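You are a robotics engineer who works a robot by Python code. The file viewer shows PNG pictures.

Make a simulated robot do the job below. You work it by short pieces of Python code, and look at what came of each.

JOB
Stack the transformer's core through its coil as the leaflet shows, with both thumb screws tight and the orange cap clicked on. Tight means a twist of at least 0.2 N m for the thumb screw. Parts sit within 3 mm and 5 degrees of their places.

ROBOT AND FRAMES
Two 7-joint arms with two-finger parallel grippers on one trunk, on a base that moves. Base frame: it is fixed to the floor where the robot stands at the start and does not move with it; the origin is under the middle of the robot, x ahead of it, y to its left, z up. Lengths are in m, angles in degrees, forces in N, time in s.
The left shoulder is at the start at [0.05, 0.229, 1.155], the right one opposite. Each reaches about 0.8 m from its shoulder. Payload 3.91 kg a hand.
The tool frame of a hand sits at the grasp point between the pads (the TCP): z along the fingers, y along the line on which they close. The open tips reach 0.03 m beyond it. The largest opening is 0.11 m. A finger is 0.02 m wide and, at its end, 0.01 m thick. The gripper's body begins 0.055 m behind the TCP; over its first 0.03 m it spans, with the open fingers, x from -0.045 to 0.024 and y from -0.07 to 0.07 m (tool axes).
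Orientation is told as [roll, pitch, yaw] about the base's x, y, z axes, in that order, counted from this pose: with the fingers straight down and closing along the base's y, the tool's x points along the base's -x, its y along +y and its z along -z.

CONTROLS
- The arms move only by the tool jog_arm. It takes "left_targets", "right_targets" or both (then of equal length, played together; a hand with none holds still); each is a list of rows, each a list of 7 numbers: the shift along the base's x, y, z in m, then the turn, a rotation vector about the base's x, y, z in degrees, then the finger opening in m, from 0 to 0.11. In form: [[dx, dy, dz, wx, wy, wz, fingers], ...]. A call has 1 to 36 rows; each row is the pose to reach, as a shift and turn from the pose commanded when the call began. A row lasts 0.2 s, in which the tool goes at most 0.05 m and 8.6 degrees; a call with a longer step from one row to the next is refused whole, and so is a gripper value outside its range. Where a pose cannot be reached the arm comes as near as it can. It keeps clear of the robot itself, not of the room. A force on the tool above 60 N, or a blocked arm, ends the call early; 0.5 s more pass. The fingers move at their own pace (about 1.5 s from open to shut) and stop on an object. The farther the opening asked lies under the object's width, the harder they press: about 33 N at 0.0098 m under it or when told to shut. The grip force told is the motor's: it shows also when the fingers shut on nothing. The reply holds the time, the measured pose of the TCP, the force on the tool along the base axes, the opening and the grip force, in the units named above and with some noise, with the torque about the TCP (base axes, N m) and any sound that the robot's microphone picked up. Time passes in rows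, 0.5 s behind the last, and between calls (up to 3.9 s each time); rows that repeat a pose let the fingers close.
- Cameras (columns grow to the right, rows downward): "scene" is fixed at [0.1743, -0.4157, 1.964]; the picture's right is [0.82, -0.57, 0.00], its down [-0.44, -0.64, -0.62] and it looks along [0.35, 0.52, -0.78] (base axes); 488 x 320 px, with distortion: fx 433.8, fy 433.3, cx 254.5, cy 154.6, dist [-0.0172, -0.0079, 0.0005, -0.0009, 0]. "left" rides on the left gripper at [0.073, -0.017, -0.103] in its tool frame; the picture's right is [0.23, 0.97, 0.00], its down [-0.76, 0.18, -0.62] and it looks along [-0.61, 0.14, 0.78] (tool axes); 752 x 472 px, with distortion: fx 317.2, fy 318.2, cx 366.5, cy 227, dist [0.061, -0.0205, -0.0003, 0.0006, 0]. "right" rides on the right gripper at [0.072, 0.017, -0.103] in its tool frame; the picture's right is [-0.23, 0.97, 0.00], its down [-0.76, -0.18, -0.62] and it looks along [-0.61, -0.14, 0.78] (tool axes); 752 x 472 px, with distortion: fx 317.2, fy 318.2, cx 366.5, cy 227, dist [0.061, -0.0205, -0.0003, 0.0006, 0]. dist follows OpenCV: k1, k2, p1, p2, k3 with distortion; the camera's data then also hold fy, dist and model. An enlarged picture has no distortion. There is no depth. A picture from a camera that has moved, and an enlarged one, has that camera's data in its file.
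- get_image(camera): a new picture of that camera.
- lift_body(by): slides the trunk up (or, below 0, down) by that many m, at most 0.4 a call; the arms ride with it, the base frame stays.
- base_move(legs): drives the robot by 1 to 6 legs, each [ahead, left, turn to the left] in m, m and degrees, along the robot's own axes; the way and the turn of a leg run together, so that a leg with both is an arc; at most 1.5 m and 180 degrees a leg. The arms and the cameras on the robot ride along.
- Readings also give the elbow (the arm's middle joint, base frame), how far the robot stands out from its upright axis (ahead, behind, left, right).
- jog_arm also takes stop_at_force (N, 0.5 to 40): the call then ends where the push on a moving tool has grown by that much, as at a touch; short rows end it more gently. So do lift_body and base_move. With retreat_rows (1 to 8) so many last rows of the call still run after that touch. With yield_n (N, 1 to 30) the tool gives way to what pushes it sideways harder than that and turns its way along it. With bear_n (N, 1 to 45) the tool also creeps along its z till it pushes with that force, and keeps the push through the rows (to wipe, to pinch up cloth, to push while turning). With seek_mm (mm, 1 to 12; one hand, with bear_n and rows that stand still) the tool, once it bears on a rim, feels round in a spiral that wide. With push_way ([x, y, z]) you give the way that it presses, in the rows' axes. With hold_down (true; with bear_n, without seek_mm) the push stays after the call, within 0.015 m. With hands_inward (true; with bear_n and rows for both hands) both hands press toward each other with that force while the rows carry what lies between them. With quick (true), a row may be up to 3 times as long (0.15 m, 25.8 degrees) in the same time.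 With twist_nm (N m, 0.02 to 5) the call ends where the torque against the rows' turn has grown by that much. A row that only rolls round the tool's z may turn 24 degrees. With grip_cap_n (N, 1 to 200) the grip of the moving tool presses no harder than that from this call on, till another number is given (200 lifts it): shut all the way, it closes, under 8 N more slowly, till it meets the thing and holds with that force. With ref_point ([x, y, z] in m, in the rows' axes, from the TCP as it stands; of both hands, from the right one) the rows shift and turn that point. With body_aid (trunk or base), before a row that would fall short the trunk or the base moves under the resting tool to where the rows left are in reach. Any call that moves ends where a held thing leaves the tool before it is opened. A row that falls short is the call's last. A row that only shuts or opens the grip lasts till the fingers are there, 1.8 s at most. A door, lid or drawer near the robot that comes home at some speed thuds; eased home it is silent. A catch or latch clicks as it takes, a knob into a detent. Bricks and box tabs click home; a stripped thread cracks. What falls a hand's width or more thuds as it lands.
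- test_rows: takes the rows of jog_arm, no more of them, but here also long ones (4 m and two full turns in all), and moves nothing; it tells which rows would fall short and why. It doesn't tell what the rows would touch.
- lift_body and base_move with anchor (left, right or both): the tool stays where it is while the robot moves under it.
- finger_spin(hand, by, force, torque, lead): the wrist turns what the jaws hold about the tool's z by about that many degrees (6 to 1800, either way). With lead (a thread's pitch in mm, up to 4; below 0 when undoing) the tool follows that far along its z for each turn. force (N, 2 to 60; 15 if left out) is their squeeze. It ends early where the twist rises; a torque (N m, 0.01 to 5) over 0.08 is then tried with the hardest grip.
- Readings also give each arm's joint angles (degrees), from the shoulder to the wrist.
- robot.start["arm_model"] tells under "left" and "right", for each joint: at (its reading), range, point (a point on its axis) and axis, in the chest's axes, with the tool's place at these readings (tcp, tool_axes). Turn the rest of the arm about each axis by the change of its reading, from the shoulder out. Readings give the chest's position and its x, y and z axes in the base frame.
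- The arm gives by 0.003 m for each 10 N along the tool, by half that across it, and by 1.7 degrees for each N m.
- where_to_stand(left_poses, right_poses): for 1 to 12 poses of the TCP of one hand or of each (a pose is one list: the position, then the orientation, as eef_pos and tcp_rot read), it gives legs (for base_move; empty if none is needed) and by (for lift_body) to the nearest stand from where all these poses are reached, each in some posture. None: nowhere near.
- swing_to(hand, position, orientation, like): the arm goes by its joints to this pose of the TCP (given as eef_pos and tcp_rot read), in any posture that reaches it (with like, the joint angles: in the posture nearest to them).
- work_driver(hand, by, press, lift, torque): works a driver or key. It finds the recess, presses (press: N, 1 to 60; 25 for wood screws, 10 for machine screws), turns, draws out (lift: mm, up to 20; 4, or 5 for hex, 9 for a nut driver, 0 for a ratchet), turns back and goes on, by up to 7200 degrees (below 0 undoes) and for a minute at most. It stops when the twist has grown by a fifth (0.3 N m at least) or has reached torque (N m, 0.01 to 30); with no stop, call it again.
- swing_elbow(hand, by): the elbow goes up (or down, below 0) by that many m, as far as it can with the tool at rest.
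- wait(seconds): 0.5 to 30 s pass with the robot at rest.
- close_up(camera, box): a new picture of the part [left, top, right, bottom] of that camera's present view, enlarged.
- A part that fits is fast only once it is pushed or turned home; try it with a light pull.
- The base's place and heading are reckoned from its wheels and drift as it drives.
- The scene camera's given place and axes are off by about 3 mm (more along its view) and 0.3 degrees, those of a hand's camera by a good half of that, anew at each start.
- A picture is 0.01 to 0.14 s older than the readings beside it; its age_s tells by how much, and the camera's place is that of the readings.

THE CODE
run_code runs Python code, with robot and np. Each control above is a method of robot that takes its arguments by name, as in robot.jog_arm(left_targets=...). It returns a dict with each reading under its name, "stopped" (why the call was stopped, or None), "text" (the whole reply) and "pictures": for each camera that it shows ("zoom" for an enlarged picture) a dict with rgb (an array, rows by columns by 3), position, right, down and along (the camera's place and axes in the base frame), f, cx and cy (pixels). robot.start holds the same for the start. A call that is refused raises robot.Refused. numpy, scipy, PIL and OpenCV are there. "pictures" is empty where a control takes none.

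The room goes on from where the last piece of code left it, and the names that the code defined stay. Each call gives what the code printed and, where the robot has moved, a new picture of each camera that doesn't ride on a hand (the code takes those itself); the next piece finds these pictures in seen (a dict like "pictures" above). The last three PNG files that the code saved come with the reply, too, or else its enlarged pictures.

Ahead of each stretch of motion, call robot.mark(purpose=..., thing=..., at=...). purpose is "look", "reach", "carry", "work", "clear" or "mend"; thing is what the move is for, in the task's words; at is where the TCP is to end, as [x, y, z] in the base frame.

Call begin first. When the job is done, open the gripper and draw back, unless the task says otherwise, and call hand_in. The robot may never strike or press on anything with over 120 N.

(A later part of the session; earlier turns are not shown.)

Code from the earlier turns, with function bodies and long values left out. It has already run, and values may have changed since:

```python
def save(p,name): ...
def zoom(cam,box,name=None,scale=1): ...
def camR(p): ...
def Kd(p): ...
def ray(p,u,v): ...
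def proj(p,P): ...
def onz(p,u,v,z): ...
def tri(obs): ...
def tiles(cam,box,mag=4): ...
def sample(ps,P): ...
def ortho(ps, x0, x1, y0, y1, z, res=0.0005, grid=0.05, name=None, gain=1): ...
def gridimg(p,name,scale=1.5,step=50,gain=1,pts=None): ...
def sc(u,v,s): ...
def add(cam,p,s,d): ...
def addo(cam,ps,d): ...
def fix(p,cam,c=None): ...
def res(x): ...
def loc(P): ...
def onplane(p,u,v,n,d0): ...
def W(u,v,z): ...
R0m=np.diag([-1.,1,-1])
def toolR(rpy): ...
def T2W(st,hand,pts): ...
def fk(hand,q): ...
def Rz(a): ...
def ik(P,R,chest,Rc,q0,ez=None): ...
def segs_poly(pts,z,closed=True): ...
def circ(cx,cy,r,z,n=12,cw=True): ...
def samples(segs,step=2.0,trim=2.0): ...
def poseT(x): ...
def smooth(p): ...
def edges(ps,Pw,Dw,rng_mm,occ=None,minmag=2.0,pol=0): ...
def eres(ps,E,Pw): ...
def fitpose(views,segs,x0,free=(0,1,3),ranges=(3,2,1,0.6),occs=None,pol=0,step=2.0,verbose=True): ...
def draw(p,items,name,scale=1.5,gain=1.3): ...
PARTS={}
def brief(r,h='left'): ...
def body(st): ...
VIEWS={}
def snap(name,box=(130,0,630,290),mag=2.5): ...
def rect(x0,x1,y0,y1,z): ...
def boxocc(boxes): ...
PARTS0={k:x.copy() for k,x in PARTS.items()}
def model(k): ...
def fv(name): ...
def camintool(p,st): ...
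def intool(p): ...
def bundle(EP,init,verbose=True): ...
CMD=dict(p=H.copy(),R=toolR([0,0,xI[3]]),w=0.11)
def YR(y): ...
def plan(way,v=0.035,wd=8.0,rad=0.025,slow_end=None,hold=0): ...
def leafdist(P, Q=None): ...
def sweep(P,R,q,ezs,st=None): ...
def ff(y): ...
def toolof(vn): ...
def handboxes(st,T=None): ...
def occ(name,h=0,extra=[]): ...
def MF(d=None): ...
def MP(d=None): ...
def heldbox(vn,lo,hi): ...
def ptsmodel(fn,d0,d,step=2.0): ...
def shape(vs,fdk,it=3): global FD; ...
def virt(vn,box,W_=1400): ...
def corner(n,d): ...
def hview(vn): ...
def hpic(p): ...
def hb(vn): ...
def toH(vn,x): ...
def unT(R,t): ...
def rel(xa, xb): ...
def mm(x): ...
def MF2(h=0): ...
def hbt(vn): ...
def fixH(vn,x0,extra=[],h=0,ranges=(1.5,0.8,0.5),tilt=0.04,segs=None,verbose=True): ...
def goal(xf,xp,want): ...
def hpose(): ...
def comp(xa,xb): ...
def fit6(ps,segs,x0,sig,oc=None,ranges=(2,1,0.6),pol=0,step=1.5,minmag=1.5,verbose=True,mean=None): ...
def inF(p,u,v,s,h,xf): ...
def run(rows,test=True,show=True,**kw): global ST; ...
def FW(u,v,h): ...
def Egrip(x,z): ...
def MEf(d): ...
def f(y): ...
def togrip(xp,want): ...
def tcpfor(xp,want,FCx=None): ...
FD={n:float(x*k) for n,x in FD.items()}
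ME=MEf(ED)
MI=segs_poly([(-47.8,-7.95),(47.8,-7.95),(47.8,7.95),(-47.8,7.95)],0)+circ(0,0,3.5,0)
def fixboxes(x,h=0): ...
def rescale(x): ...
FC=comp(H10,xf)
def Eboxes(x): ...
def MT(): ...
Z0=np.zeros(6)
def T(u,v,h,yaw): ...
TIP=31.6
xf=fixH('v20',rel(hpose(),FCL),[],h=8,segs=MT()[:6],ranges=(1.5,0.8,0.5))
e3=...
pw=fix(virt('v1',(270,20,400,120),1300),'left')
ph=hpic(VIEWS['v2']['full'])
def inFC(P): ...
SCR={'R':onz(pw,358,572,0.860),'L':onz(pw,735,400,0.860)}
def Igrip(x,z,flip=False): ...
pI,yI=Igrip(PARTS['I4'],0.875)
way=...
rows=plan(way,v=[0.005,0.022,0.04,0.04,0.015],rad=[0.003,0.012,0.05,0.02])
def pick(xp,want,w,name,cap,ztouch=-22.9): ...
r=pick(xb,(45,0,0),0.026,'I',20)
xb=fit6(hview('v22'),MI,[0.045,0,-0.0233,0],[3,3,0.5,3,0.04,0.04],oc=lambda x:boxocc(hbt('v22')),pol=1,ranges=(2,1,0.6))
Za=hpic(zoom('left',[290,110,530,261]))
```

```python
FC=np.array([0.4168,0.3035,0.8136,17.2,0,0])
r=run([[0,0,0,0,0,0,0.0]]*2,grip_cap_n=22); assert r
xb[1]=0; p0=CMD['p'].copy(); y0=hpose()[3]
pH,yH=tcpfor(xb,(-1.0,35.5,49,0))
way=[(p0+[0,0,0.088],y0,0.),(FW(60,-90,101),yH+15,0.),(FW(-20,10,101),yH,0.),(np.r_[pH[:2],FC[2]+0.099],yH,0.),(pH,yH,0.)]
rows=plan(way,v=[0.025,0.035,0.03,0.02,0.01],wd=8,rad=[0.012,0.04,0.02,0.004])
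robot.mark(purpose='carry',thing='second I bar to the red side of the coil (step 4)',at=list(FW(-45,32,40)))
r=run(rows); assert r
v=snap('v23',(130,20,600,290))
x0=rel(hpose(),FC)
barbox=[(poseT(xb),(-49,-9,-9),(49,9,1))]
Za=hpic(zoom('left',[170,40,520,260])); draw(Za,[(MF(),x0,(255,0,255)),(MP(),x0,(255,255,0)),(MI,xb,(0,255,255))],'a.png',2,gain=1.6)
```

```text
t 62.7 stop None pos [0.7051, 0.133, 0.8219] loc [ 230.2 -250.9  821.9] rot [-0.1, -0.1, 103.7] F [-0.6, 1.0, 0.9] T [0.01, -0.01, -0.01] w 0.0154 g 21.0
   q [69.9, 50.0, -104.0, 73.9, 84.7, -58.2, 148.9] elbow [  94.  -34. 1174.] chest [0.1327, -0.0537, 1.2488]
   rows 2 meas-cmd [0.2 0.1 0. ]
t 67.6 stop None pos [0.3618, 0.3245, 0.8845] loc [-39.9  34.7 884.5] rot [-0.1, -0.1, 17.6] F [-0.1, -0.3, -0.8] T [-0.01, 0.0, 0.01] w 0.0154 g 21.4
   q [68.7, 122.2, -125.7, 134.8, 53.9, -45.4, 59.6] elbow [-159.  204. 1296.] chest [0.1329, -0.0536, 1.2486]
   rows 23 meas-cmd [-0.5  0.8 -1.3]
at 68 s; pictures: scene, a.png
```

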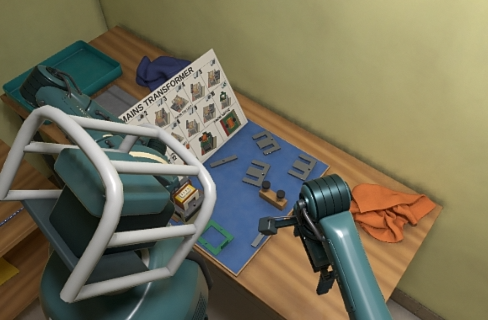

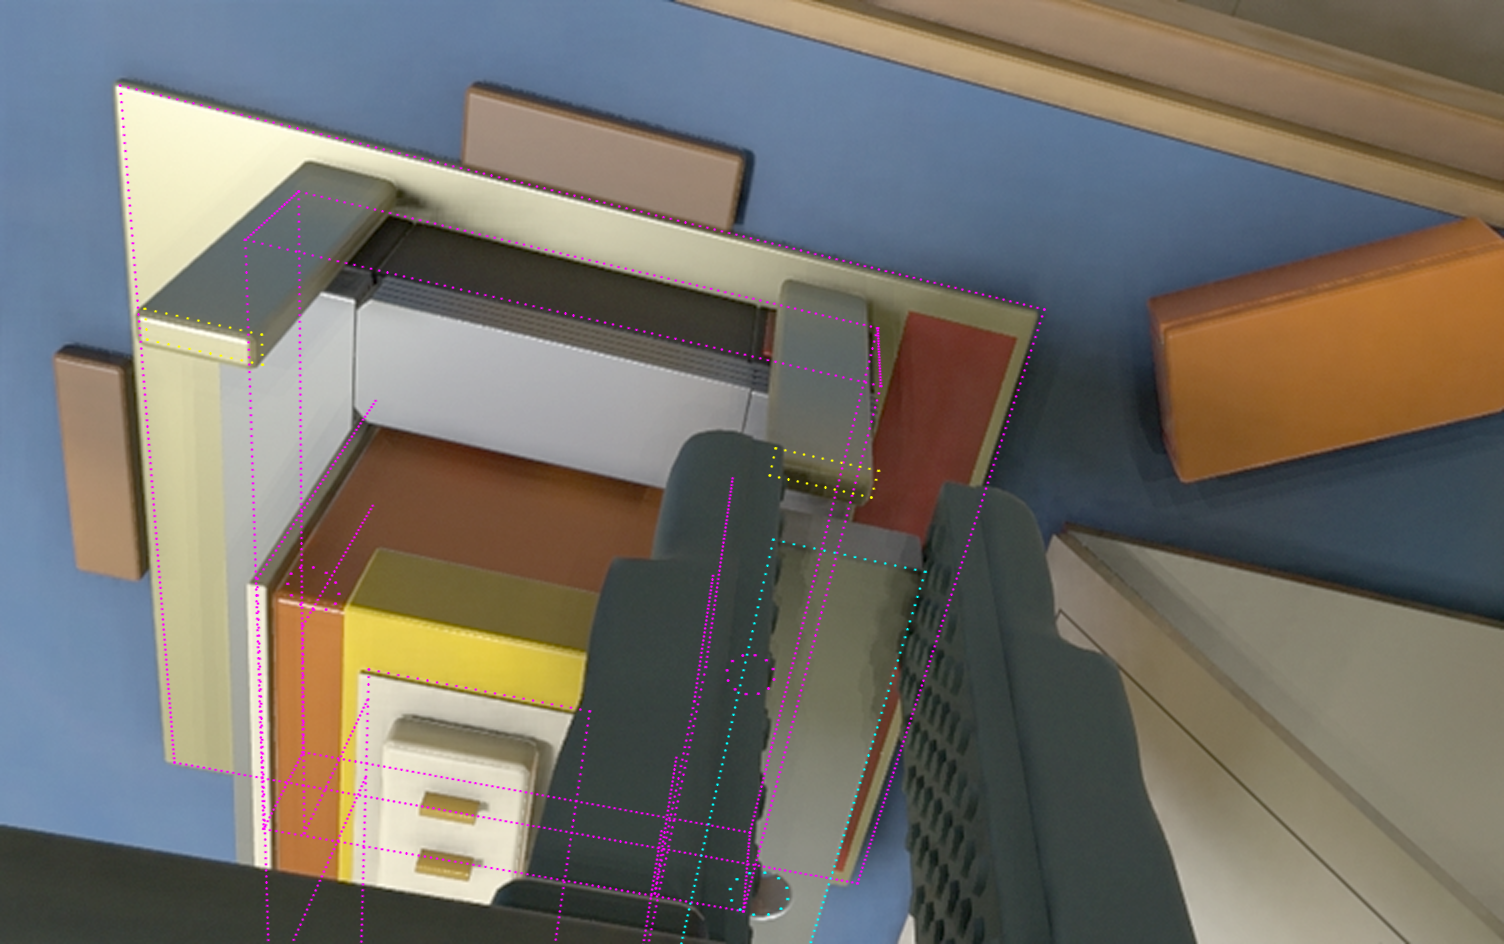

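```python
def MS():
    d=FD; m=MT()+rect(-48,48,-40,40,d['kh'])
    for s in (-1,1):
        for t in (-1,1): m+=[((t*d['fu'],s*d['fv'],34),(t*d['fu'],s*d['fv'],d['fh']))]
    return m
def barH(vn,xb):
    ps=hview(vn); oc=lambda x:boxocc(hbt(vn))
    a=fit6(ps,[MI[0],MI[2]],xb,[0.01,2,0.01,2,0.01,0.01],oc=oc,pol=0,ranges=(0.8,0.5),verbose=False)
    h=fit6(ps,circ(0,0,3.55,0,24),a,[3,0.01,0.01,0.01,0.01,0.01],oc=oc,pol=0,step=0.5,ranges=(0.8,0.5),verbose=False)
    e=fit6(ps,[MI[3]],a,[3,0.01,0.01,0.01,0.01,0.01],oc=oc,pol=0,step=0.5,ranges=(0.8,0.5),verbose=False)
    print('bar: sides',mm(a),'hole x %.2f end x %.2f'%(h[0]*1000,e[0]*1000)); return a,h,e
barH('v22',xb); a,h,e=barH('v23',xb)
for nm,sg in (('all',MS()),('top only',MT()[:6]),('with posts',MS()+MP())):
    xf=fixH('v23',x0,barbox,h=8,segs=sg,ranges=(1.5,0.8,0.5)); print(nm,mm(xf),'bar',mm(rel(xf,xb)))
xf=fixH('v23',x0,barbox,h=8,segs=MS(),ranges=(1.5,0.8,0.5))
draw(Za,[(MS(),xf,(255,0,255)),(MP(),xf,(255,255,0)),(MI,xb,(0,255,255))],'a.png',2,gain=1.6)
```

```text
bar: sides [ 45.09  -0.84 -23.18  -0.29   0.     0.  ] hole x 44.58 end x 45.12
bar: sides [ 45.09   0.14 -23.18   0.28   0.     0.  ] hole x 44.71 end x 44.97
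  fit n 313 med 0.05 inl 0.96
all [ 46.45 -36.56 -71.92  -0.5    0.02   0.01] bar [-1.69 36.56 48.73  0.39 -0.01 -0.01]
  fit n 32 med 0.01 inl 0.97
top only [ 47.13 -34.96 -72.54  -0.46   0.     0.  ] bar [-2.32 34.95 49.37  0.34  0.    0.  ]
  fit n 334 med 0.05 inl 0.93
with posts [ 46.45 -36.55 -71.91  -0.51   0.02   0.01] bar [-1.7  36.55 48.72  0.4  -0.02 -0.01]
  fit n 313 med 0.05 inl 0.96
at 68 s; pictures: a.png
```

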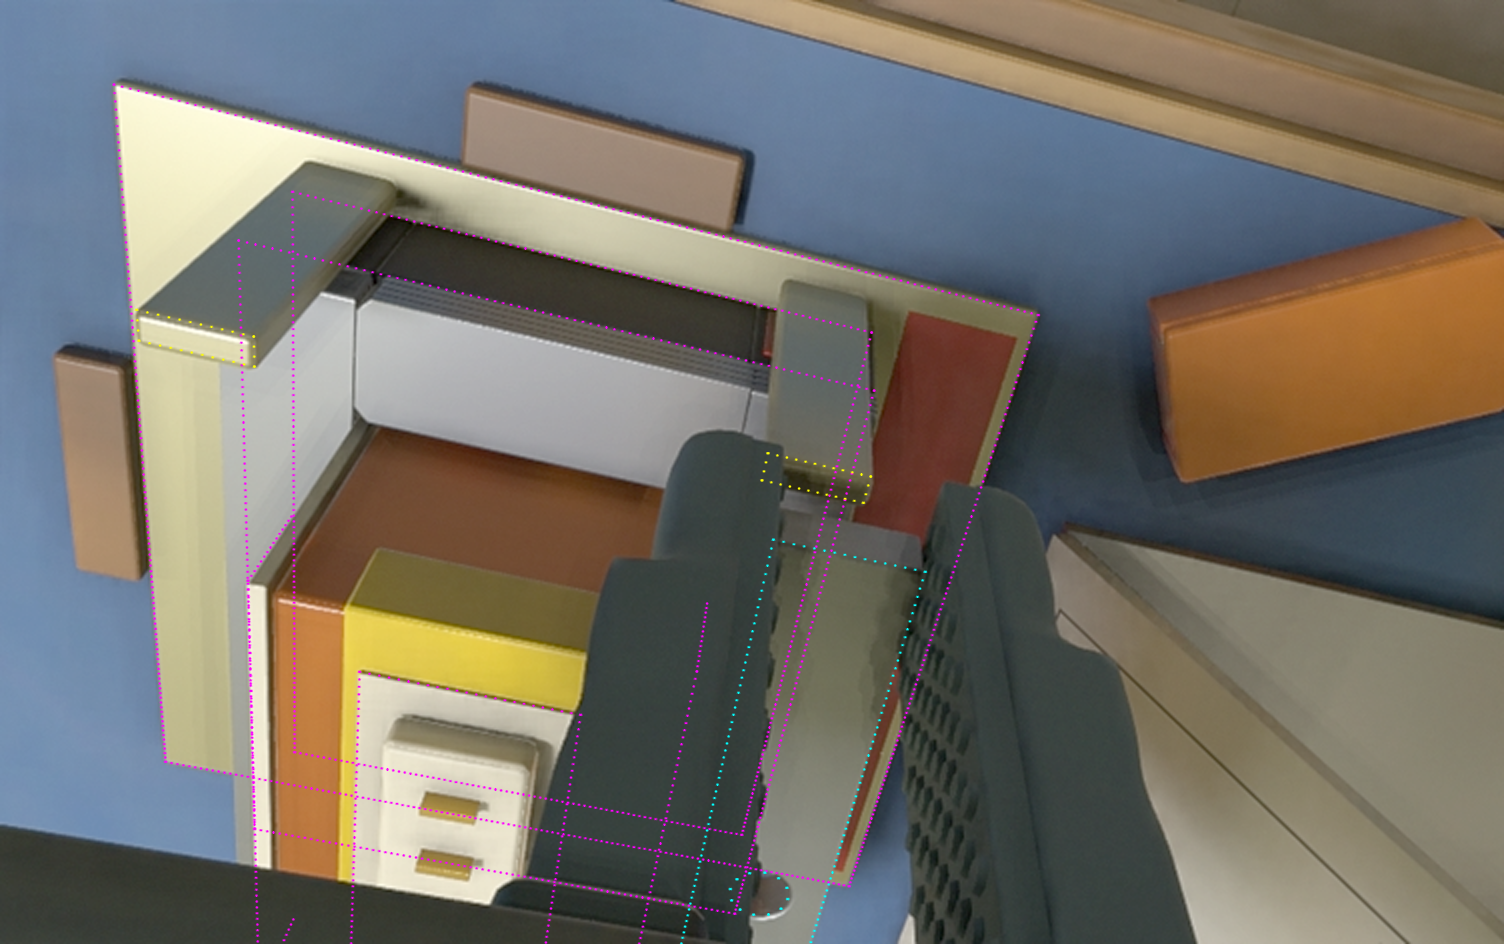

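```python
xb=np.array([0.04485,0.0001,-0.0232,0.2,0,0])
def lowerI(xf,xb,v_,htop,vn,h):
    global FCn
    FCn=comp(hpose(),xf); cur=rel(xf,xb)
    way=[(*goal(xf,xb,(0,v_,cur[2]*1000-1.5,0)),0),(*goal(xf,xb,(0,v_,cur[2]*1000-4,0)),0),(*goal(xf,xb,(0,v_,htop,0)),0)]
    r=run(plan(way,v=[0.003,0.0015,0.0045],rad=0),stop_at_force=3); assert r
    snap(vn,(130,20,620,290))
    xf=fixH(vn,rel(hpose(),FCn),[(poseT(xb),(-49,-9,-9),(49,9,1))],h=h,segs=MS(),ranges=(1.5,0.8,0.5)); print('bar',mm(rel(xf,xb)))
    return xf
xf=lowerI(xf,xb,32.4,17.8,'v24',8)
Za=hpic(zoom('left',[190,80,480,262])); draw(Za,[(MS(),xf,(255,0,255)),(MP(),xf,(255,255,0)),(MI,xb,(0,255,255))],'a.png',2,gain=1.6)
```

```text
t 70.1 stop None pos [0.3641, 0.3206, 0.8547] loc [-38.9  30.3 854.7] rot [-0.2, 0.0, 16.6] F [-0.1, 0.0, -0.9] T [0.02, 0.05, 0.0] w 0.0154 g 20.7
   q [66.2, 113.7, -129.8, 130.6, 46.4, -39.9, 69.0] elbow [-115.  197. 1282.] chest [0.1324, -0.0541, 1.2511]
   rows 11 meas-cmd [-1.1 -0.1 -0.2]
  fit n 212 med 0.03 inl 0.86
bar [-0.59 32.11 17.93 -0.35 -0.01 -0.01]
at 70 s; pictures: scene, a.png
```

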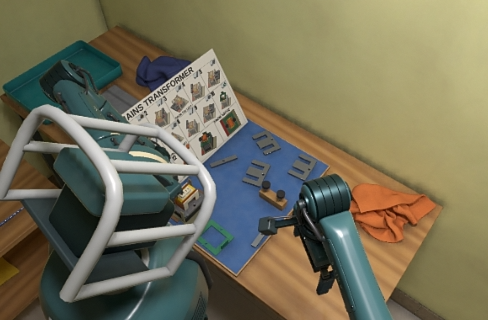

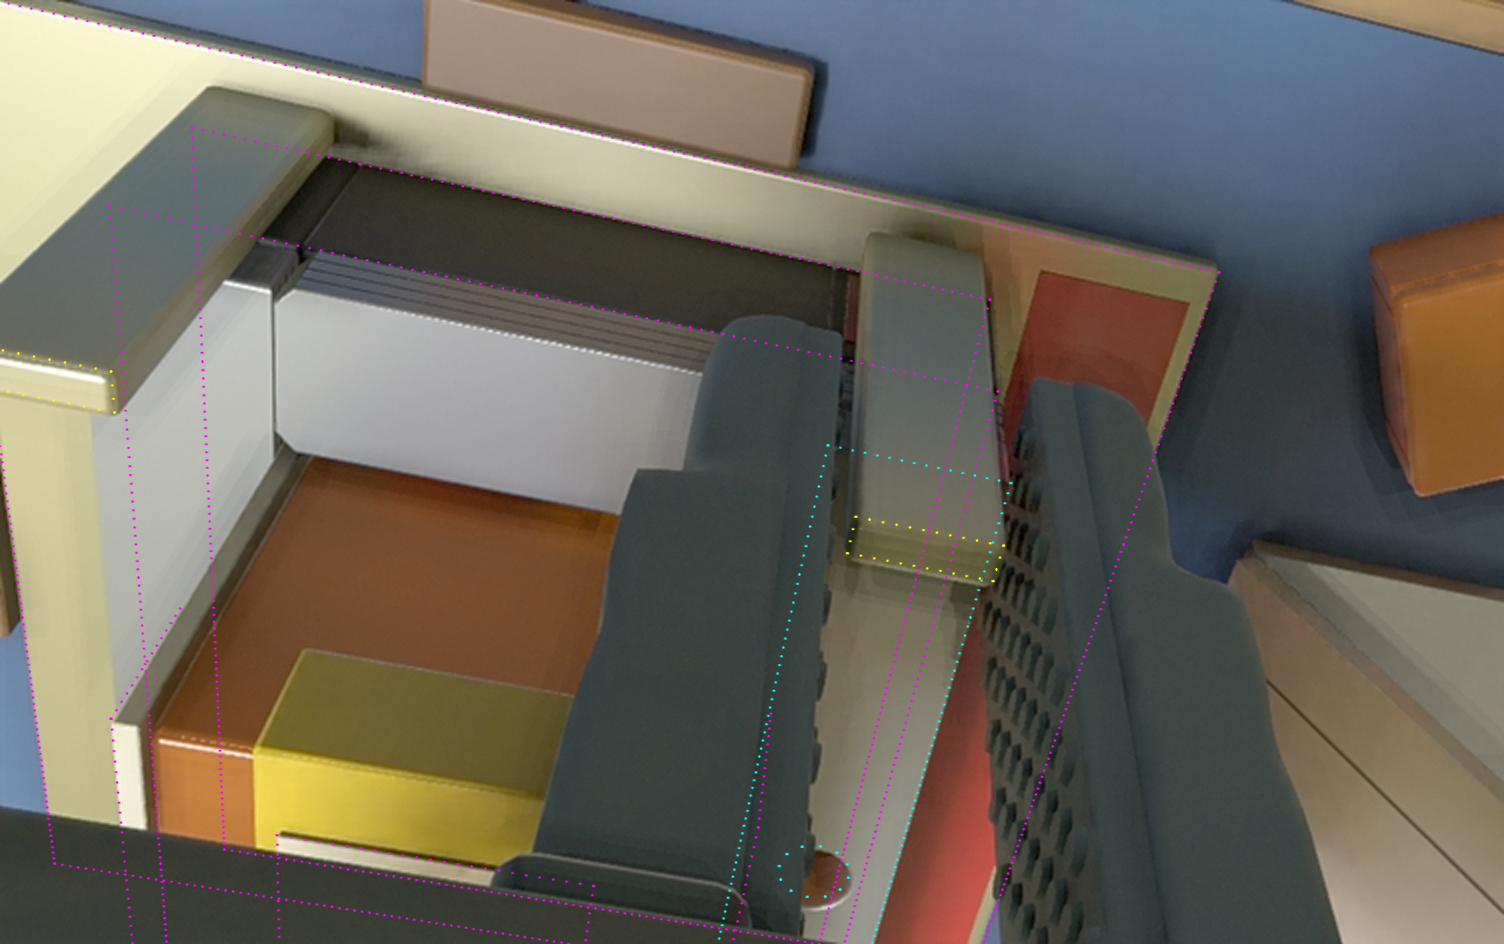

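```python
def setI(xf,xb,want,vn,h):
    global FCn
    FCn=comp(hpose(),xf); cur=rel(xf,xb)
    way=[(*goal(xf,xb,(want[0],want[1],cur[2]*1000-0.3,want[3])),0),(*goal(xf,xb,want),0)]
    r=run(plan(way,v=[0.002,0.0008],rad=0),stop_at_force=3); assert r
    snap(vn,(130,20,620,290))
    xf=fixH(vn,rel(hpose(),FCn),[(poseT(xb),(-49,-9,-9),(49,9,1))],h=h,segs=MS(),ranges=(1.5,0.8,0.5)); print('bar',mm(rel(xf,xb)))
    return xf
xf=setI(xf,xb,(-0.05,31.9,16.0,-0.1),'v25',8)
```

```text
t 71.3 stop stopped in row 3 (left hand): the force on the tool changed by as much as was asked; the commanded pose now lies on the row's line, as far along as the tool got pos [0.3642, 0.3202, 0.8542] loc [-38.9  29.9 854.2] rot [-0.2, 0.0, 16.6] F [-1.1, 0.1, -1.5] T [0.01, 0.05, 0.08] w 0.0154 g 21.1
   q [61.9, 112.6, -126.7, 130.8, 45.8, -38.5, 71.2] elbow [-107.  195. 1287.] chest [0.1324, -0.0534, 1.2486]
   rows 4 meas-cmd [-1.  -0.5 -0.7]
  fit n 213 med 0.03 inl 0.87
bar [-0.55 31.67 17.43 -0.33 -0.01 -0.01]
at 71 s; pictures: scene, 313_zoom.png, 314_zoom.png, 315_zoom.png
```

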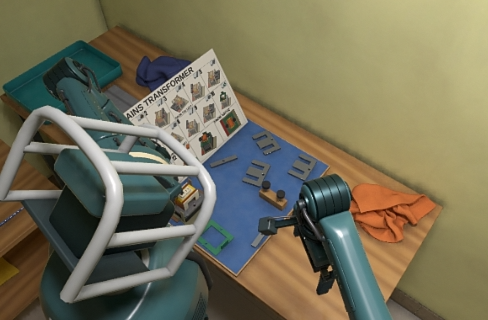

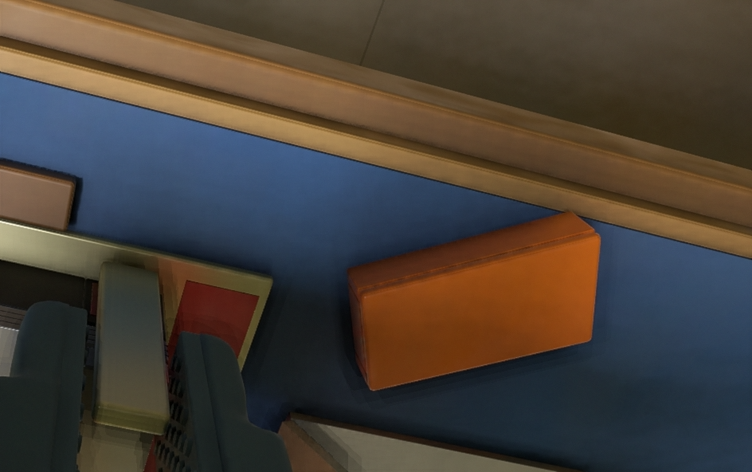

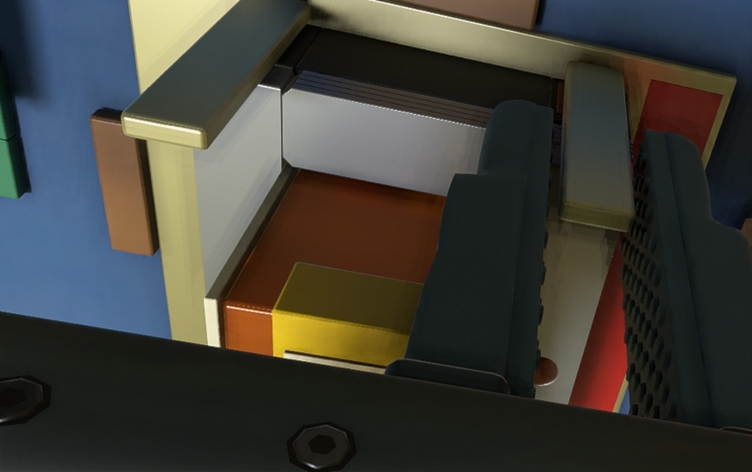

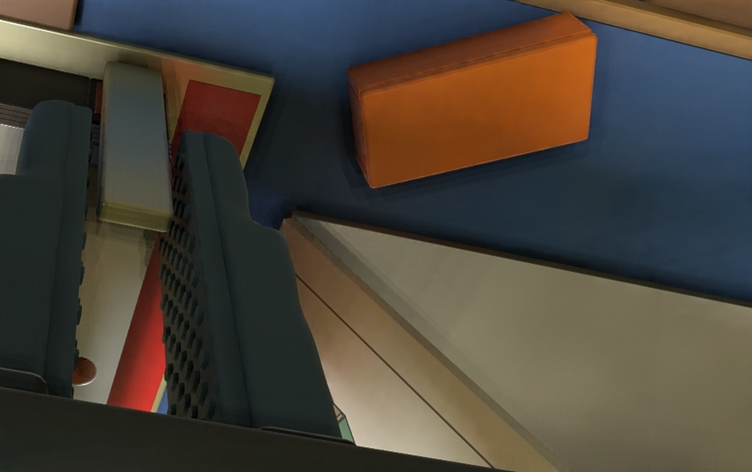

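```python
FCn=comp(hpose(),xf)
p,R=goal(xf,xb,(0.05,32.0,16.3,-0.1))
r=run(plan([(p,R,0)],v=0.0008),stop_at_force=6); assert r
snap('v26',(130,20,620,290))
xf=fixH('v26',rel(hpose(),FCn),[(poseT(xb),(-49,-9,-9),(49,9,1))],h=8,segs=MS(),ranges=(1.5,0.8,0.5)); print('bar',mm(rel(xf,xb)))
Za=hpic(zoom('left',[330,120,455,199])); draw(Za,[(MS(),xf,(255,0,255)),(MI,xb,(0,255,255))],'a.png',1.5,gain=1.8)
```

```text
t 72.7 stop stopped in row 3 (left hand): the force on the tool changed by as much as was asked; the commanded pose now lies on the row's line, as far along as the tool got pos [0.3639, 0.3205, 0.8545] loc [-39.1  30.3 854.5] rot [-0.2, 0.2, 17.0] F [-2.7, -0.8, 0.5] T [-0.05, 0.09, -0.06] w 0.0154 g 21.3
   q [61.7, 112.4, -126.3, 130.5, 46.6, -38.5, 70.9] elbow [-107.  194. 1287.] chest [0.1322, -0.0537, 1.2486]
   rows 3 meas-cmd [-1.3 -0.2 -0.4]
  fit n 213 med 0.03 inl 0.89
bar [-0.69 31.62 17.24  0.01 -0.   -0.01]
at 73 s; pictures: scene, a.png
```

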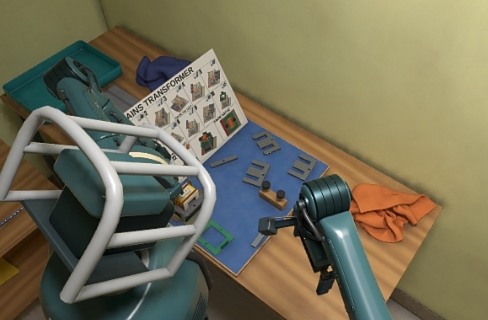

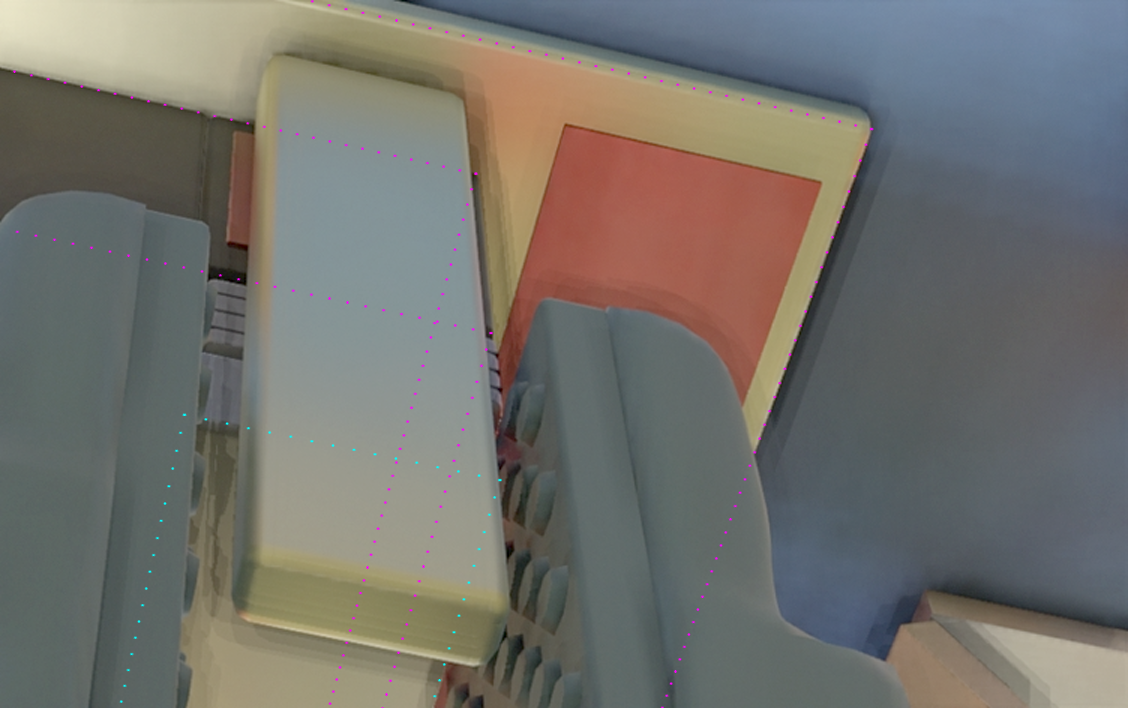

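```python
def releaseI(xf,vn,top,h):
    global FCn
    FCn=comp(hpose(),xf); cur=rel(xf,Z0)*1000
    way=[(*goal(xf,Z0,(cur[0]-1.0,cur[1],cur[2]+4,0)),0.024),(*goal(xf,Z0,(cur[0]-1.0,cur[1],TIP+40,0)),0.024),(*goal(xf,Z0,top),0.04)]
    CMD['w']=0.024
    rows=[[0,0,0,0,0,0,0.024]]+plan(way,v=[0.006,0.014,0.016],rad=[0,0.004])
    robot.mark(purpose='clear',thing='I bar',at=list(way[-1][0]))
    r=run(rows); assert r
    snap(vn,(130,20,650,290))
    xf=fixH(vn,rel(hpose(),FCn),[],h=h,segs=MS(),ranges=(1.5,0.8,0.5)); return xf
xf=releaseI(xf,'v27',(-42,36,TIP+66,0),16)
xi=fit6(hview('v27'),MI,comp(xf,np.array([0,0.0317,0.0164,0,0,0])),[2,2,2,2,0.01,0.01],oc=lambda x:boxocc(hb('v27')+fixboxes(xf)),pol=0,ranges=(1,0.6)); print('bar',mm(rel(xf,xi)))
Za=hpic(zoom('left',[200,60,480,236])); draw(Za,[(MS(),xf,(255,0,255)),(MI,xi,(0,255,255))],'a.png',2,gain=1.5)
```

```text
t 74.8 stop None pos [0.3663, 0.3257, 0.9126] loc [-35.2  34.5 912.6] rot [0.1, -0.2, 17.3] F [-0.2, 0.7, -0.3] T [0.02, -0.02, -0.01] w 0.0406 g 0.1
   q [55.9, 123.1, -112.5, 137.8, 58.6, -43.1, 60.2] elbow [-145.  198. 1328.] chest [0.1324, -0.0535, 1.2486]
   rows 7 meas-cmd [-1.1 -0.2  0.6]
  fit n 302 med 0.12 inl 0.63
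  fit n 132 med 0.19 inl 0.51
bar [ 0.83 32.42 16.   -0.02 -0.   -0.  ]
at 75 s; pictures: scene, a.png
```

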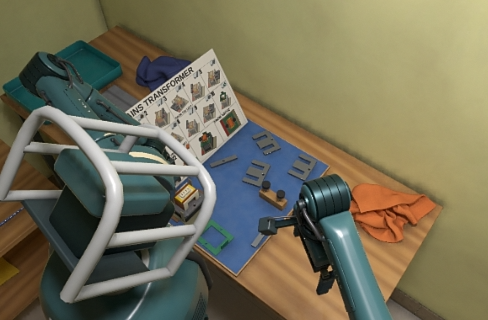

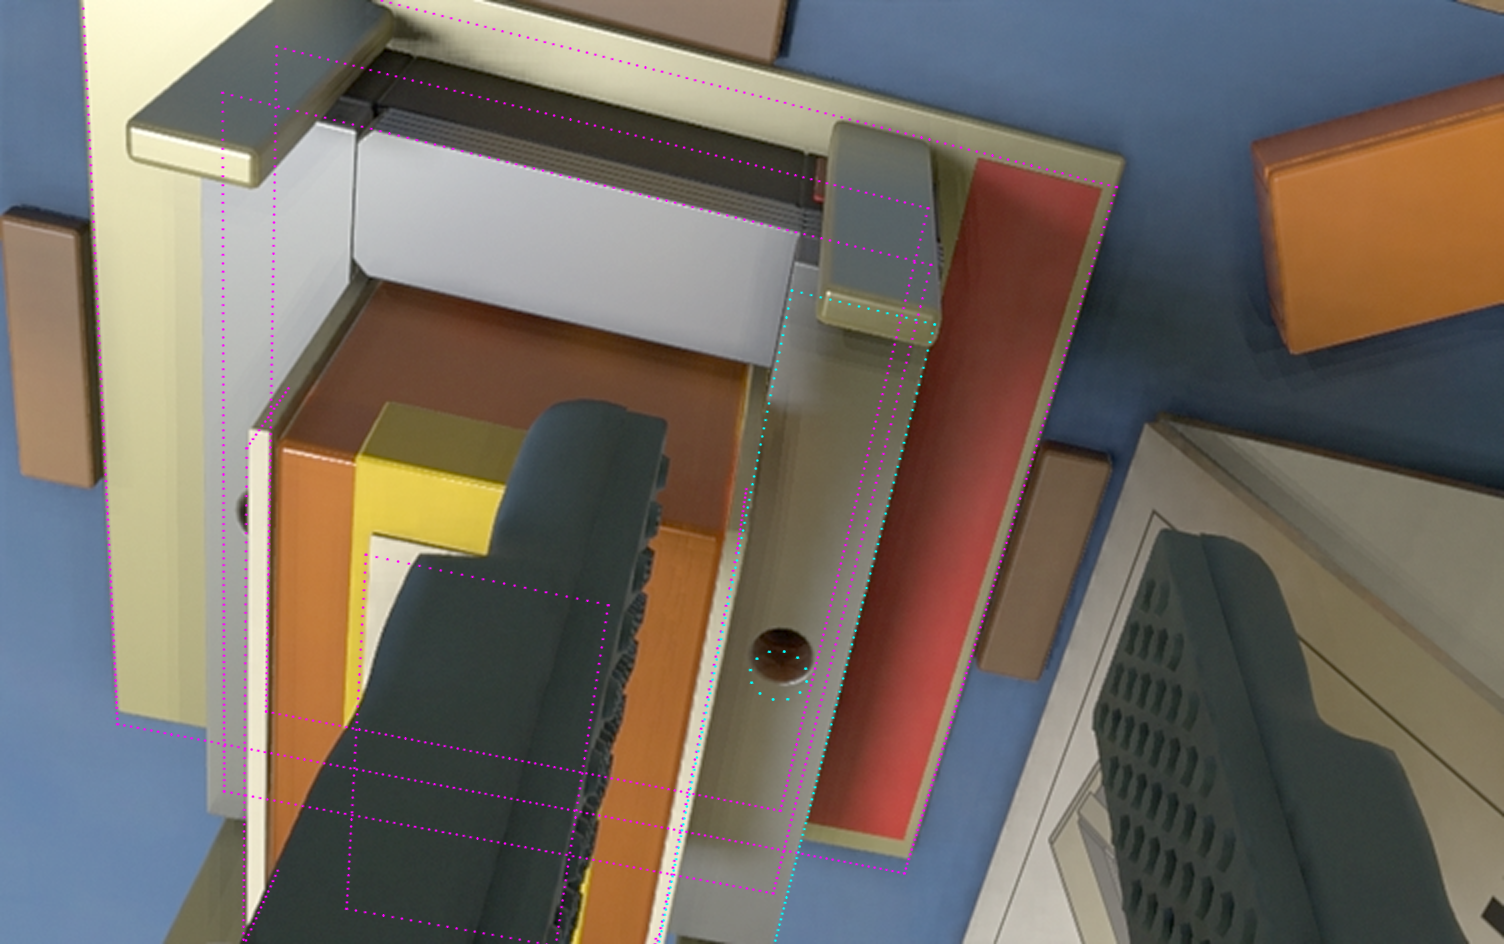

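```python
def Hcam(vn):
    Rt,pt=toolof(vn); return unT(Rt@R0m,pt)
x0=xf.copy(); x0[0]-=0.0035
xf=fixH('v27',x0,[],h=16,segs=MS(),ranges=(1.5,0.8,0.5)); print('tcp in fixture',mm(rel(xf,Z0)),'FC cmd',comp(hpose(),xf),'FC cam',comp(np.r_[Hcam('v27')[:4],0,0],xf))
xi=fit6(hview('v27'),MI,comp(xf,np.array([0,0.0317,0.0164,0,0,0])),[2,2,2,2,0.01,0.01],oc=lambda x:boxocc(hb('v27')+fixboxes(xf)),pol=0,ranges=(1,0.6)); print('bar',mm(rel(xf,xi)))
xe1=fit6(hview('v27'),ME,comp(xf,np.array([0.0003,0.0317,0.0083,180,0,0])),[2,0.5,0.01,2,0.01,0.01],oc=lambda x:boxocc(hb('v27')+fixboxes(xf)+[(poseT(xi),(-49,-9,-9),(49,9,1))]),pol=0,ranges=(1,0.6)); print('E',mm(rel(xf,xe1)))
draw(Za,[(MS(),xf,(255,0,255)),(MI,xi,(0,255,255)),(ME,xe1,(255,255,0))],'a.png',2,gain=1.5)
```

```text
fit n 396 med 0.09 inl 0.80
tcp in fixture [-40.61  36.47  99.42   0.21   0.05  -0.02] FC cmd [ 0.4167  0.3025  0.8126 16.6009 -0.0452  0.0169] FC cam [ 0.4162  0.3005  0.814  16.9846 -0.0452  0.0169]
  fit n 141 med 0.14 inl 0.55
bar [ 0.9  32.4  15.93 -0.11  0.    0.  ]
  fit n 68 med 0.07 inl 1.00
E [   0.22   31.73    8.3  -179.97    0.      0.  ]
at 75 s; pictures: a.png
```

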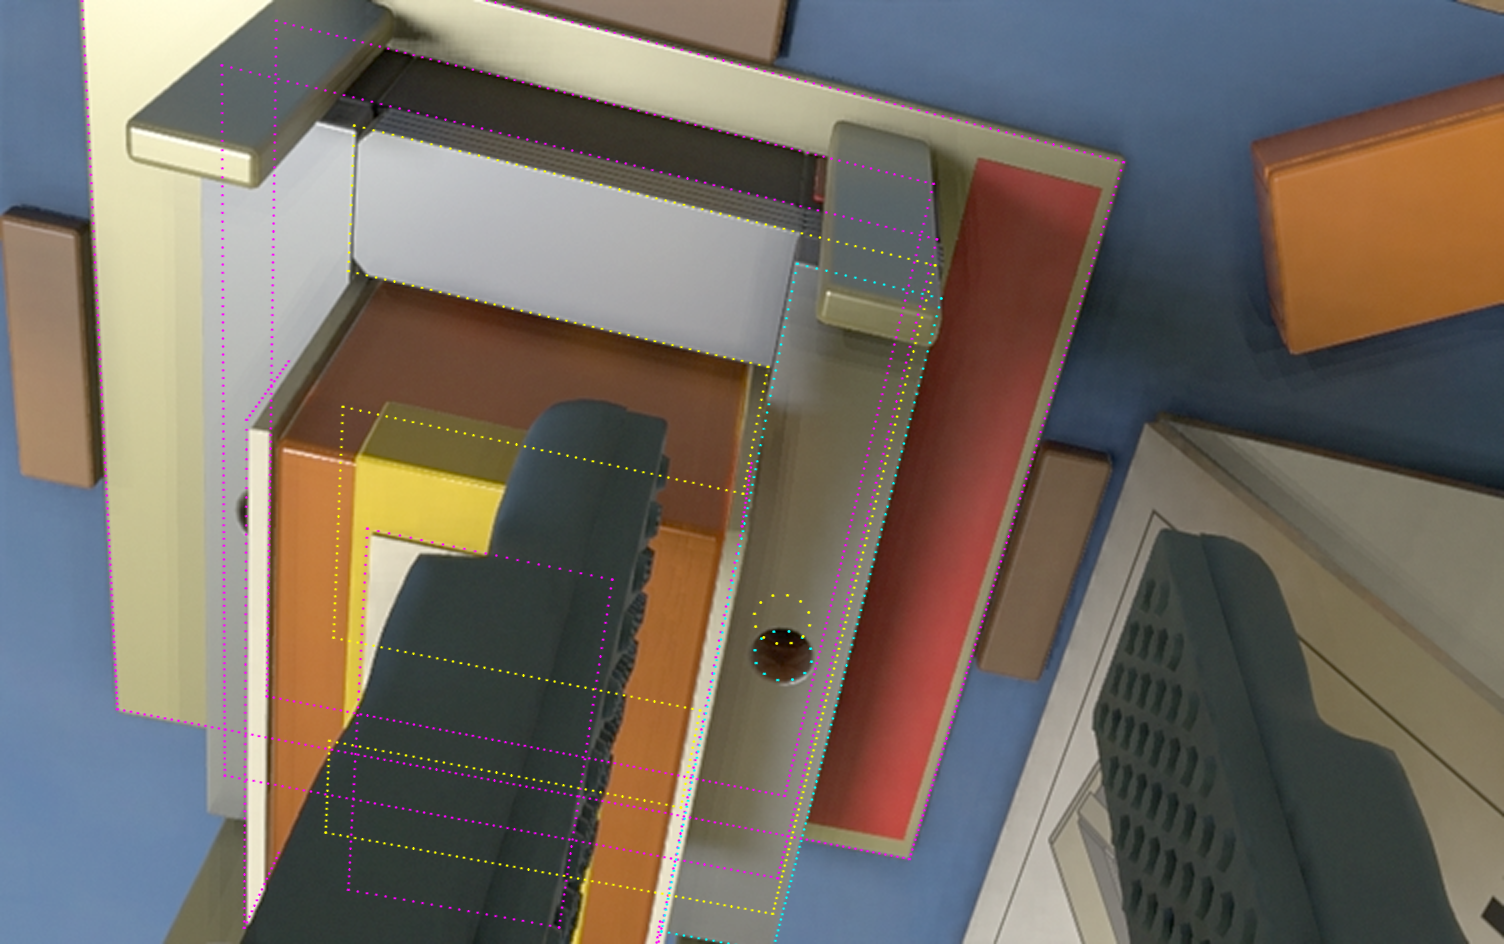

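```python
def Egrip(x,z):
    R,t=poseT(x); p=t+R@np.array([0,0.0195,0]); p[2]=z; return p,(x[3]-90+180)%360-180
def toE(key,way0,vs,rads,vn,name):
    pE,yE=Egrip(PARTS[key],0.841)
    rows=plan(way0+[(pE+[0,0,0.03],yE,0.038),(pE,yE,0.038)],v=vs+[0.04,0.015],rad=rads+[0.02])
    robot.mark(purpose='reach',thing=name,at=[pE[0],pE[1],0.822])
    r=run(rows); assert r
    snap(vn,(170,0,620,290))
    xe=fit6(hview(vn),ME,rel(hpose(),PARTS[key]),[6,6,3,3,0.2,0.2],oc=lambda x:boxocc(hb(vn)),pol=1,ranges=(4,2,1,0.6)); print('E in hand',mm(xe))
    Za=hpic(zoom('left',[200,20,600,271])); draw(Za,[(ME,xe,(255,0,255))],'a.png',1.5,gain=1.3)
    return xe
xe=toE('E3',[(FW(60,-10,100),-10,0.038)],[0.035],[0.04],'v28','second E plate (step 5)')
```

```text
t 77.7 stop None pos [0.6663, 0.276, 0.8413] loc [ 236.1 -102.8  841.3] rot [0.0, -0.4, -56.6] F [0.4, -0.3, 0.3] T [0.02, -0.02, 0.0] w 0.0382 g 0.1
   q [60.6, 71.3, -92.6, 81.8, 84.7, -58.3, -26.5] elbow [  53.   73. 1190.] chest [0.1313, -0.0546, 1.2482]
   rows 13 meas-cmd [-1.9 -0.1  0.3]
  fit n 245 med 0.07 inl 0.93
E in hand [ 17.03   1.22 -41.99  89.62   0.05  -0.06]
at 78 s; pictures: scene, a.png
```

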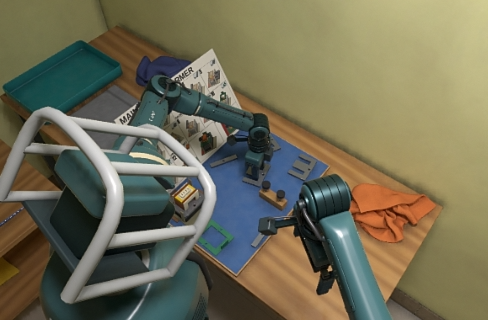

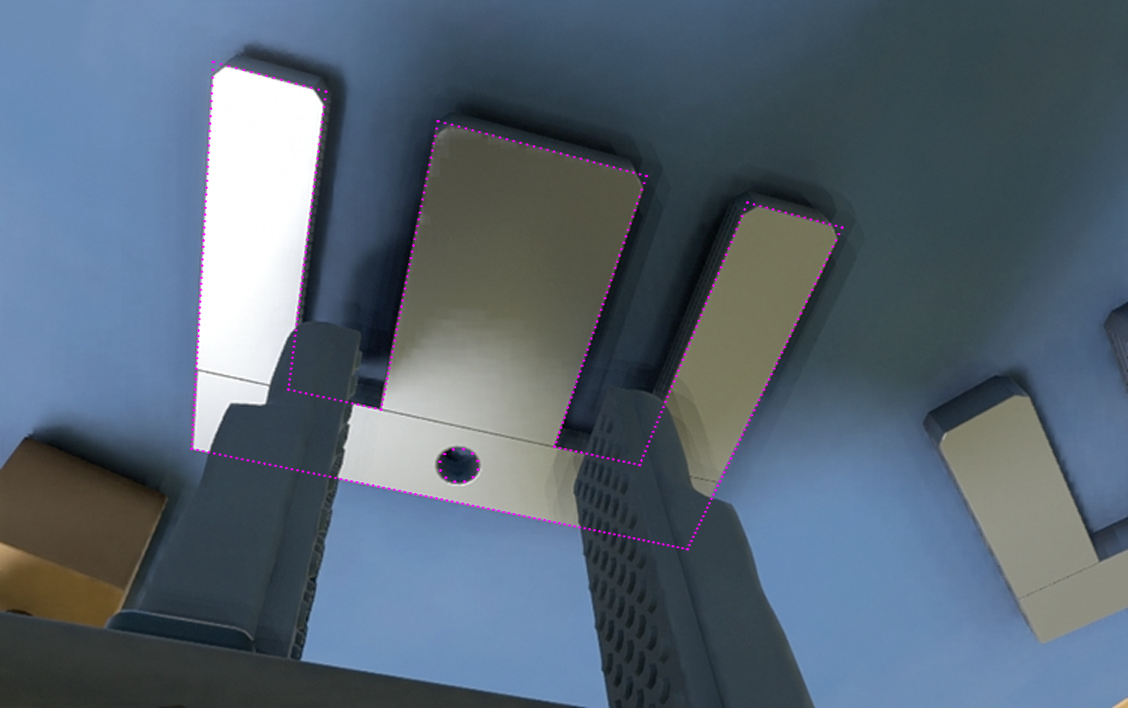

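```python
def gripE(xe,vn):
    pick(xe,(19.7,0,90),0.038,'E',200,ztouch=-22.6)
    r=run([[0,0,0,0,0,0,0.0]]*2,grip_cap_n=200); assert r and 0.030<r['left_gripper_width']<0.033
    snap(vn,(200,20,600,290))
    xe=fit6(hview(vn),ME,[0.0195,0,-0.0233,90],[3,3,3,3,0.3,0.3],oc=lambda x:boxocc(hb(vn)),pol=1,ranges=(2,1,0.6)); print('E in hand',mm(xe)); return xe
def measE(vn,xe,FCx,h,show=True,rg=(2,1,0.5),segs=None):
    snap(vn,(150,0,650,290)); x0=rel(hpose(),FCx); x0[4:]=0
    xe=fit6(hview(vn),ME,xe,[1,1,1,1,0.5,1],oc=lambda x:boxocc(hb(vn)+fixboxes(x0)),pol=0,ranges=(0.8,0.5))
    xf=fixH(vn,x0,Eboxes(xe),h=h,segs=segs or MT(),ranges=rg); print('E in hand',mm(xe),'E in fixture',mm(rel(xf,xe)))
    if show:
        Za=hpic(zoom('left',[190,0,610,264])); draw(Za,[(ME,xe,(0,255,255)),(MT(),xf,(255,0,255)),(MP(),xf,(255,255,0))],'a.png',1.8,gain=1.3)
    return xe,xf
xe=gripE(xe,'v29')
pH,yH=tcpfor(xe,(0,-84,61,0)); p0=CMD['p'].copy(); y0=hpose()[3]
way=[(p0+[0,0,0.05],y0,0.),(FW(110,-80,88),yH,0.),(pH,yH,0.)]
robot.mark(purpose='carry',thing='second E plate into the coil from the right (step 5)',at=list(FW(0,-35,40)))
r=run(plan(way,v=[0.02,0.03,0.025],rad=[0.03,0.04])); assert r and not r['stopped']
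xe,xf=measE('v30',xe,FC,8,rg=(3,2,1,0.5))
```

```text
t 79.3 stop None pos [0.6675, 0.279, 0.822] loc [ 238.1 -100.3  822. ] rot [-0.1, -0.4, -57.2] F [-0.7, -0.3, -0.2] T [0.0, -0.04, 0.01] w 0.0381 g 0.0
   q [58.5, 69.6, -92.9, 78.8, 85.1, -55.9, -28.2] elbow [  51.   67. 1180.] chest [0.1312, -0.0546, 1.2482]
   rows 7 meas-cmd [-0.4 -0.1  0.4]
t 80.1 stop None pos [0.6675, 0.2792, 0.822] loc [ 238.2 -100.1  822. ] rot [0.0, -0.4, -57.2] F [-0.1, 0.4, 2.3] T [-0.09, 0.08, -0.04] w 0.0316 g 32.9
   q [58.5, 69.6, -92.9, 78.8, 85.0, -55.8, -28.2] elbow [  51.   67. 1180.] chest [0.1311, -0.0547, 1.2482]
   rows 2 meas-cmd [-0.4  0.1  0.4]
  fit n 237 med 0.08 inl 0.94
E in hand [ 20.02   0.22 -23.27  90.28   0.11  -0.11]
t 83.0 stop None pos [0.4346, 0.2424, 0.8985] loc [  5.  -65.4 898.5] rot [0.0, -0.3, -72.4] F [0.1, -0.3, -3.1] T [0.01, -0.04, 0.0] w 0.0313 g 33.1
   q [50.7, 101.0, -97.5, 137.0, 57.2, -54.5, -8.1] elbow [ -45.  169. 1273.] chest [0.1314, -0.0544, 1.2482]
   rows 12 meas-cmd [-1.   0.1  0.6]
  fit n 208 med 0.05 inl 0.92
  fit n 119 med 0.05 inl 0.75
E in hand [ 20.19   0.22 -23.55  90.21   0.18  -0.14] E in fixture [  0.34 -83.9   60.69   0.74   0.18  -0.14]
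at 83 s; pictures: scene, a.png
```

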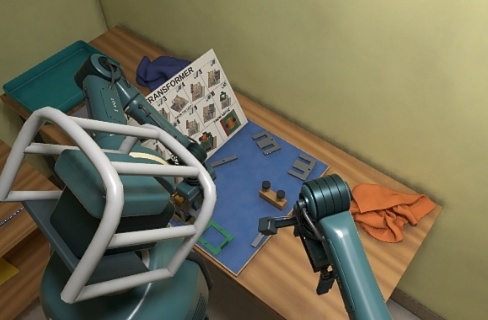

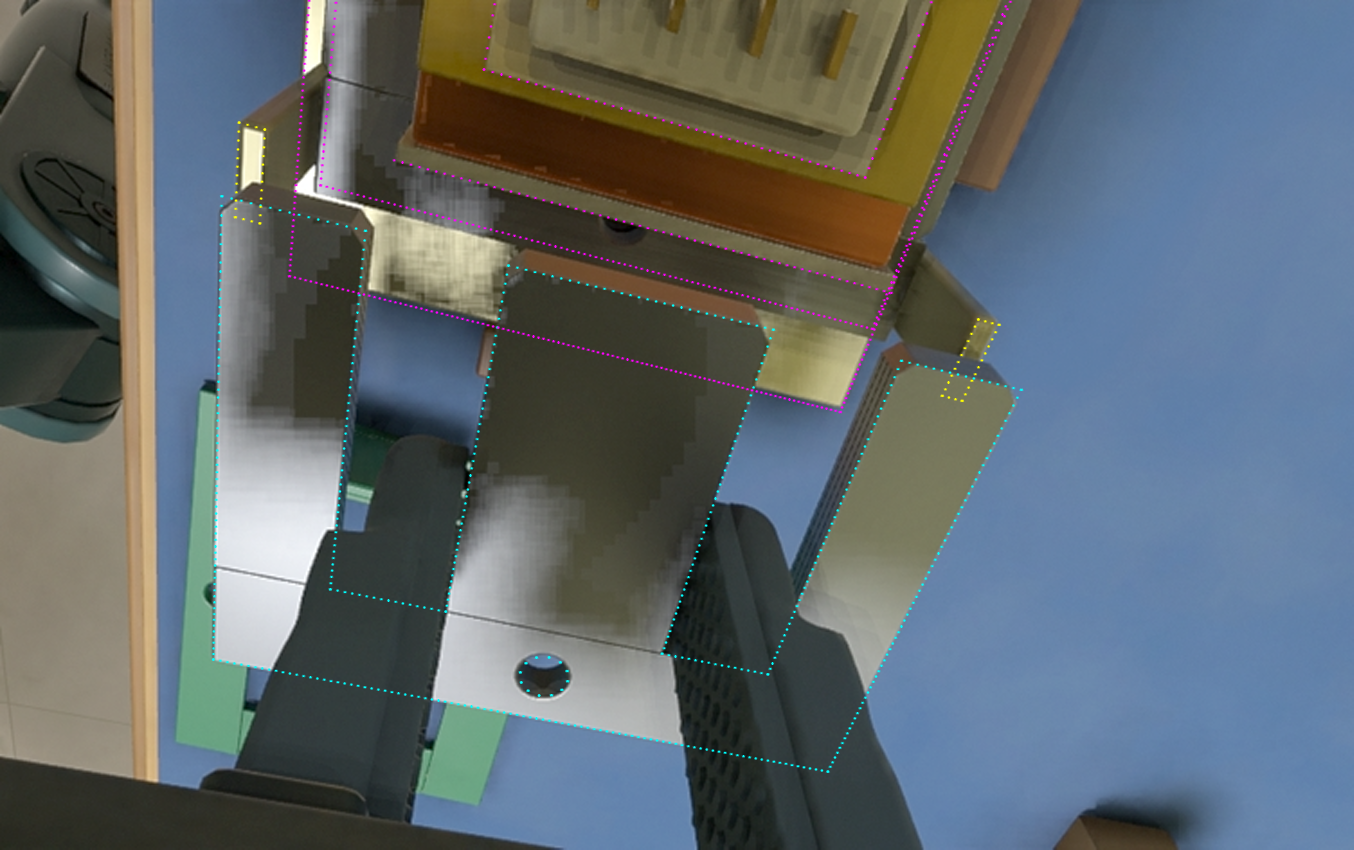

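```python
def MU():
    d=FD; m=rect(-d['wu'],d['wu'],-d['wv'],d['wv'],d['wh'])
    for s in (-1,1): m+=[((-d['fu'],s*d['fv'],d['fh']),(d['fu'],s*d['fv'],d['fh']))]
    return m+MP()+rect(-d['bu'],d['bu'],-d['bv'],d['bv'],d['bh'])
FD.update(pu0=49.3,pu1=52.5)
def fixboxes(x,h=0):
    T=poseT(x); b=[(T,(-31.2,-23,-20),(31.2,23,48)),(T,(-20,-9,47),(20,9,55)),(T,(-47.6,-39.6,-21),(47.6,39.6,h-0.3))]
    for su in (-1,1):
        for sv in (-1,1):
            u0,u1=sorted((su*48.9,su*53.0)); v0,v1=sorted((sv*26,sv*38.4)); b.append((T,(u0,v0,-21),(u1,v1,35.3)))
    return b
xf=fixH('v30',xf,Eboxes(xe),h=8.5,segs=MU(),ranges=(0.8,0.5)); print(mm(rel(xf,xe)))
FCR=comp(hpose(),xf)
p,R=goal(xf,xe,(0,-82,20,0)); p1=p.copy(); p1[2]=CMD['p'][2]-0.008
r=run(plan([(p1,R,0),(p,R,0)],v=[0.004,0.005],rad=0),stop_at_force=3.5); assert r
xe,xf=measE('v31',xe,FCR,8.5,segs=MU(),rg=(1.5,0.8,0.5))
```

```text
fit n 129 med 0.05 inl 0.76
[  0.39 -83.9   60.68   0.79   0.17  -0.15]
t 85.3 stop None pos [0.4352, 0.2445, 0.8573] loc [  6.2 -63.6 857.3] rot [0.0, -0.4, -73.2] F [-1.0, -0.3, -2.8] T [0.01, 0.01, 0.03] w 0.0313 g 32.9
   q [47.3, 95.0, -100.9, 131.2, 50.8, -49.7, -4.5] elbow [ -21.  157. 1248.] chest [0.1314, -0.0545, 1.2482]
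   rows 10 meas-cmd [0.2 0.4 0.1]
  fit n 170 med 0.05 inl 0.89
  fit n 143 med 0.03 inl 0.79
E in hand [ 20.22   0.21 -23.57  90.22   0.24  -0.13] E in fixture [  0.36 -82.01  18.82  -0.08   0.24  -0.13]
at 85 s; pictures: scene, a.png
```

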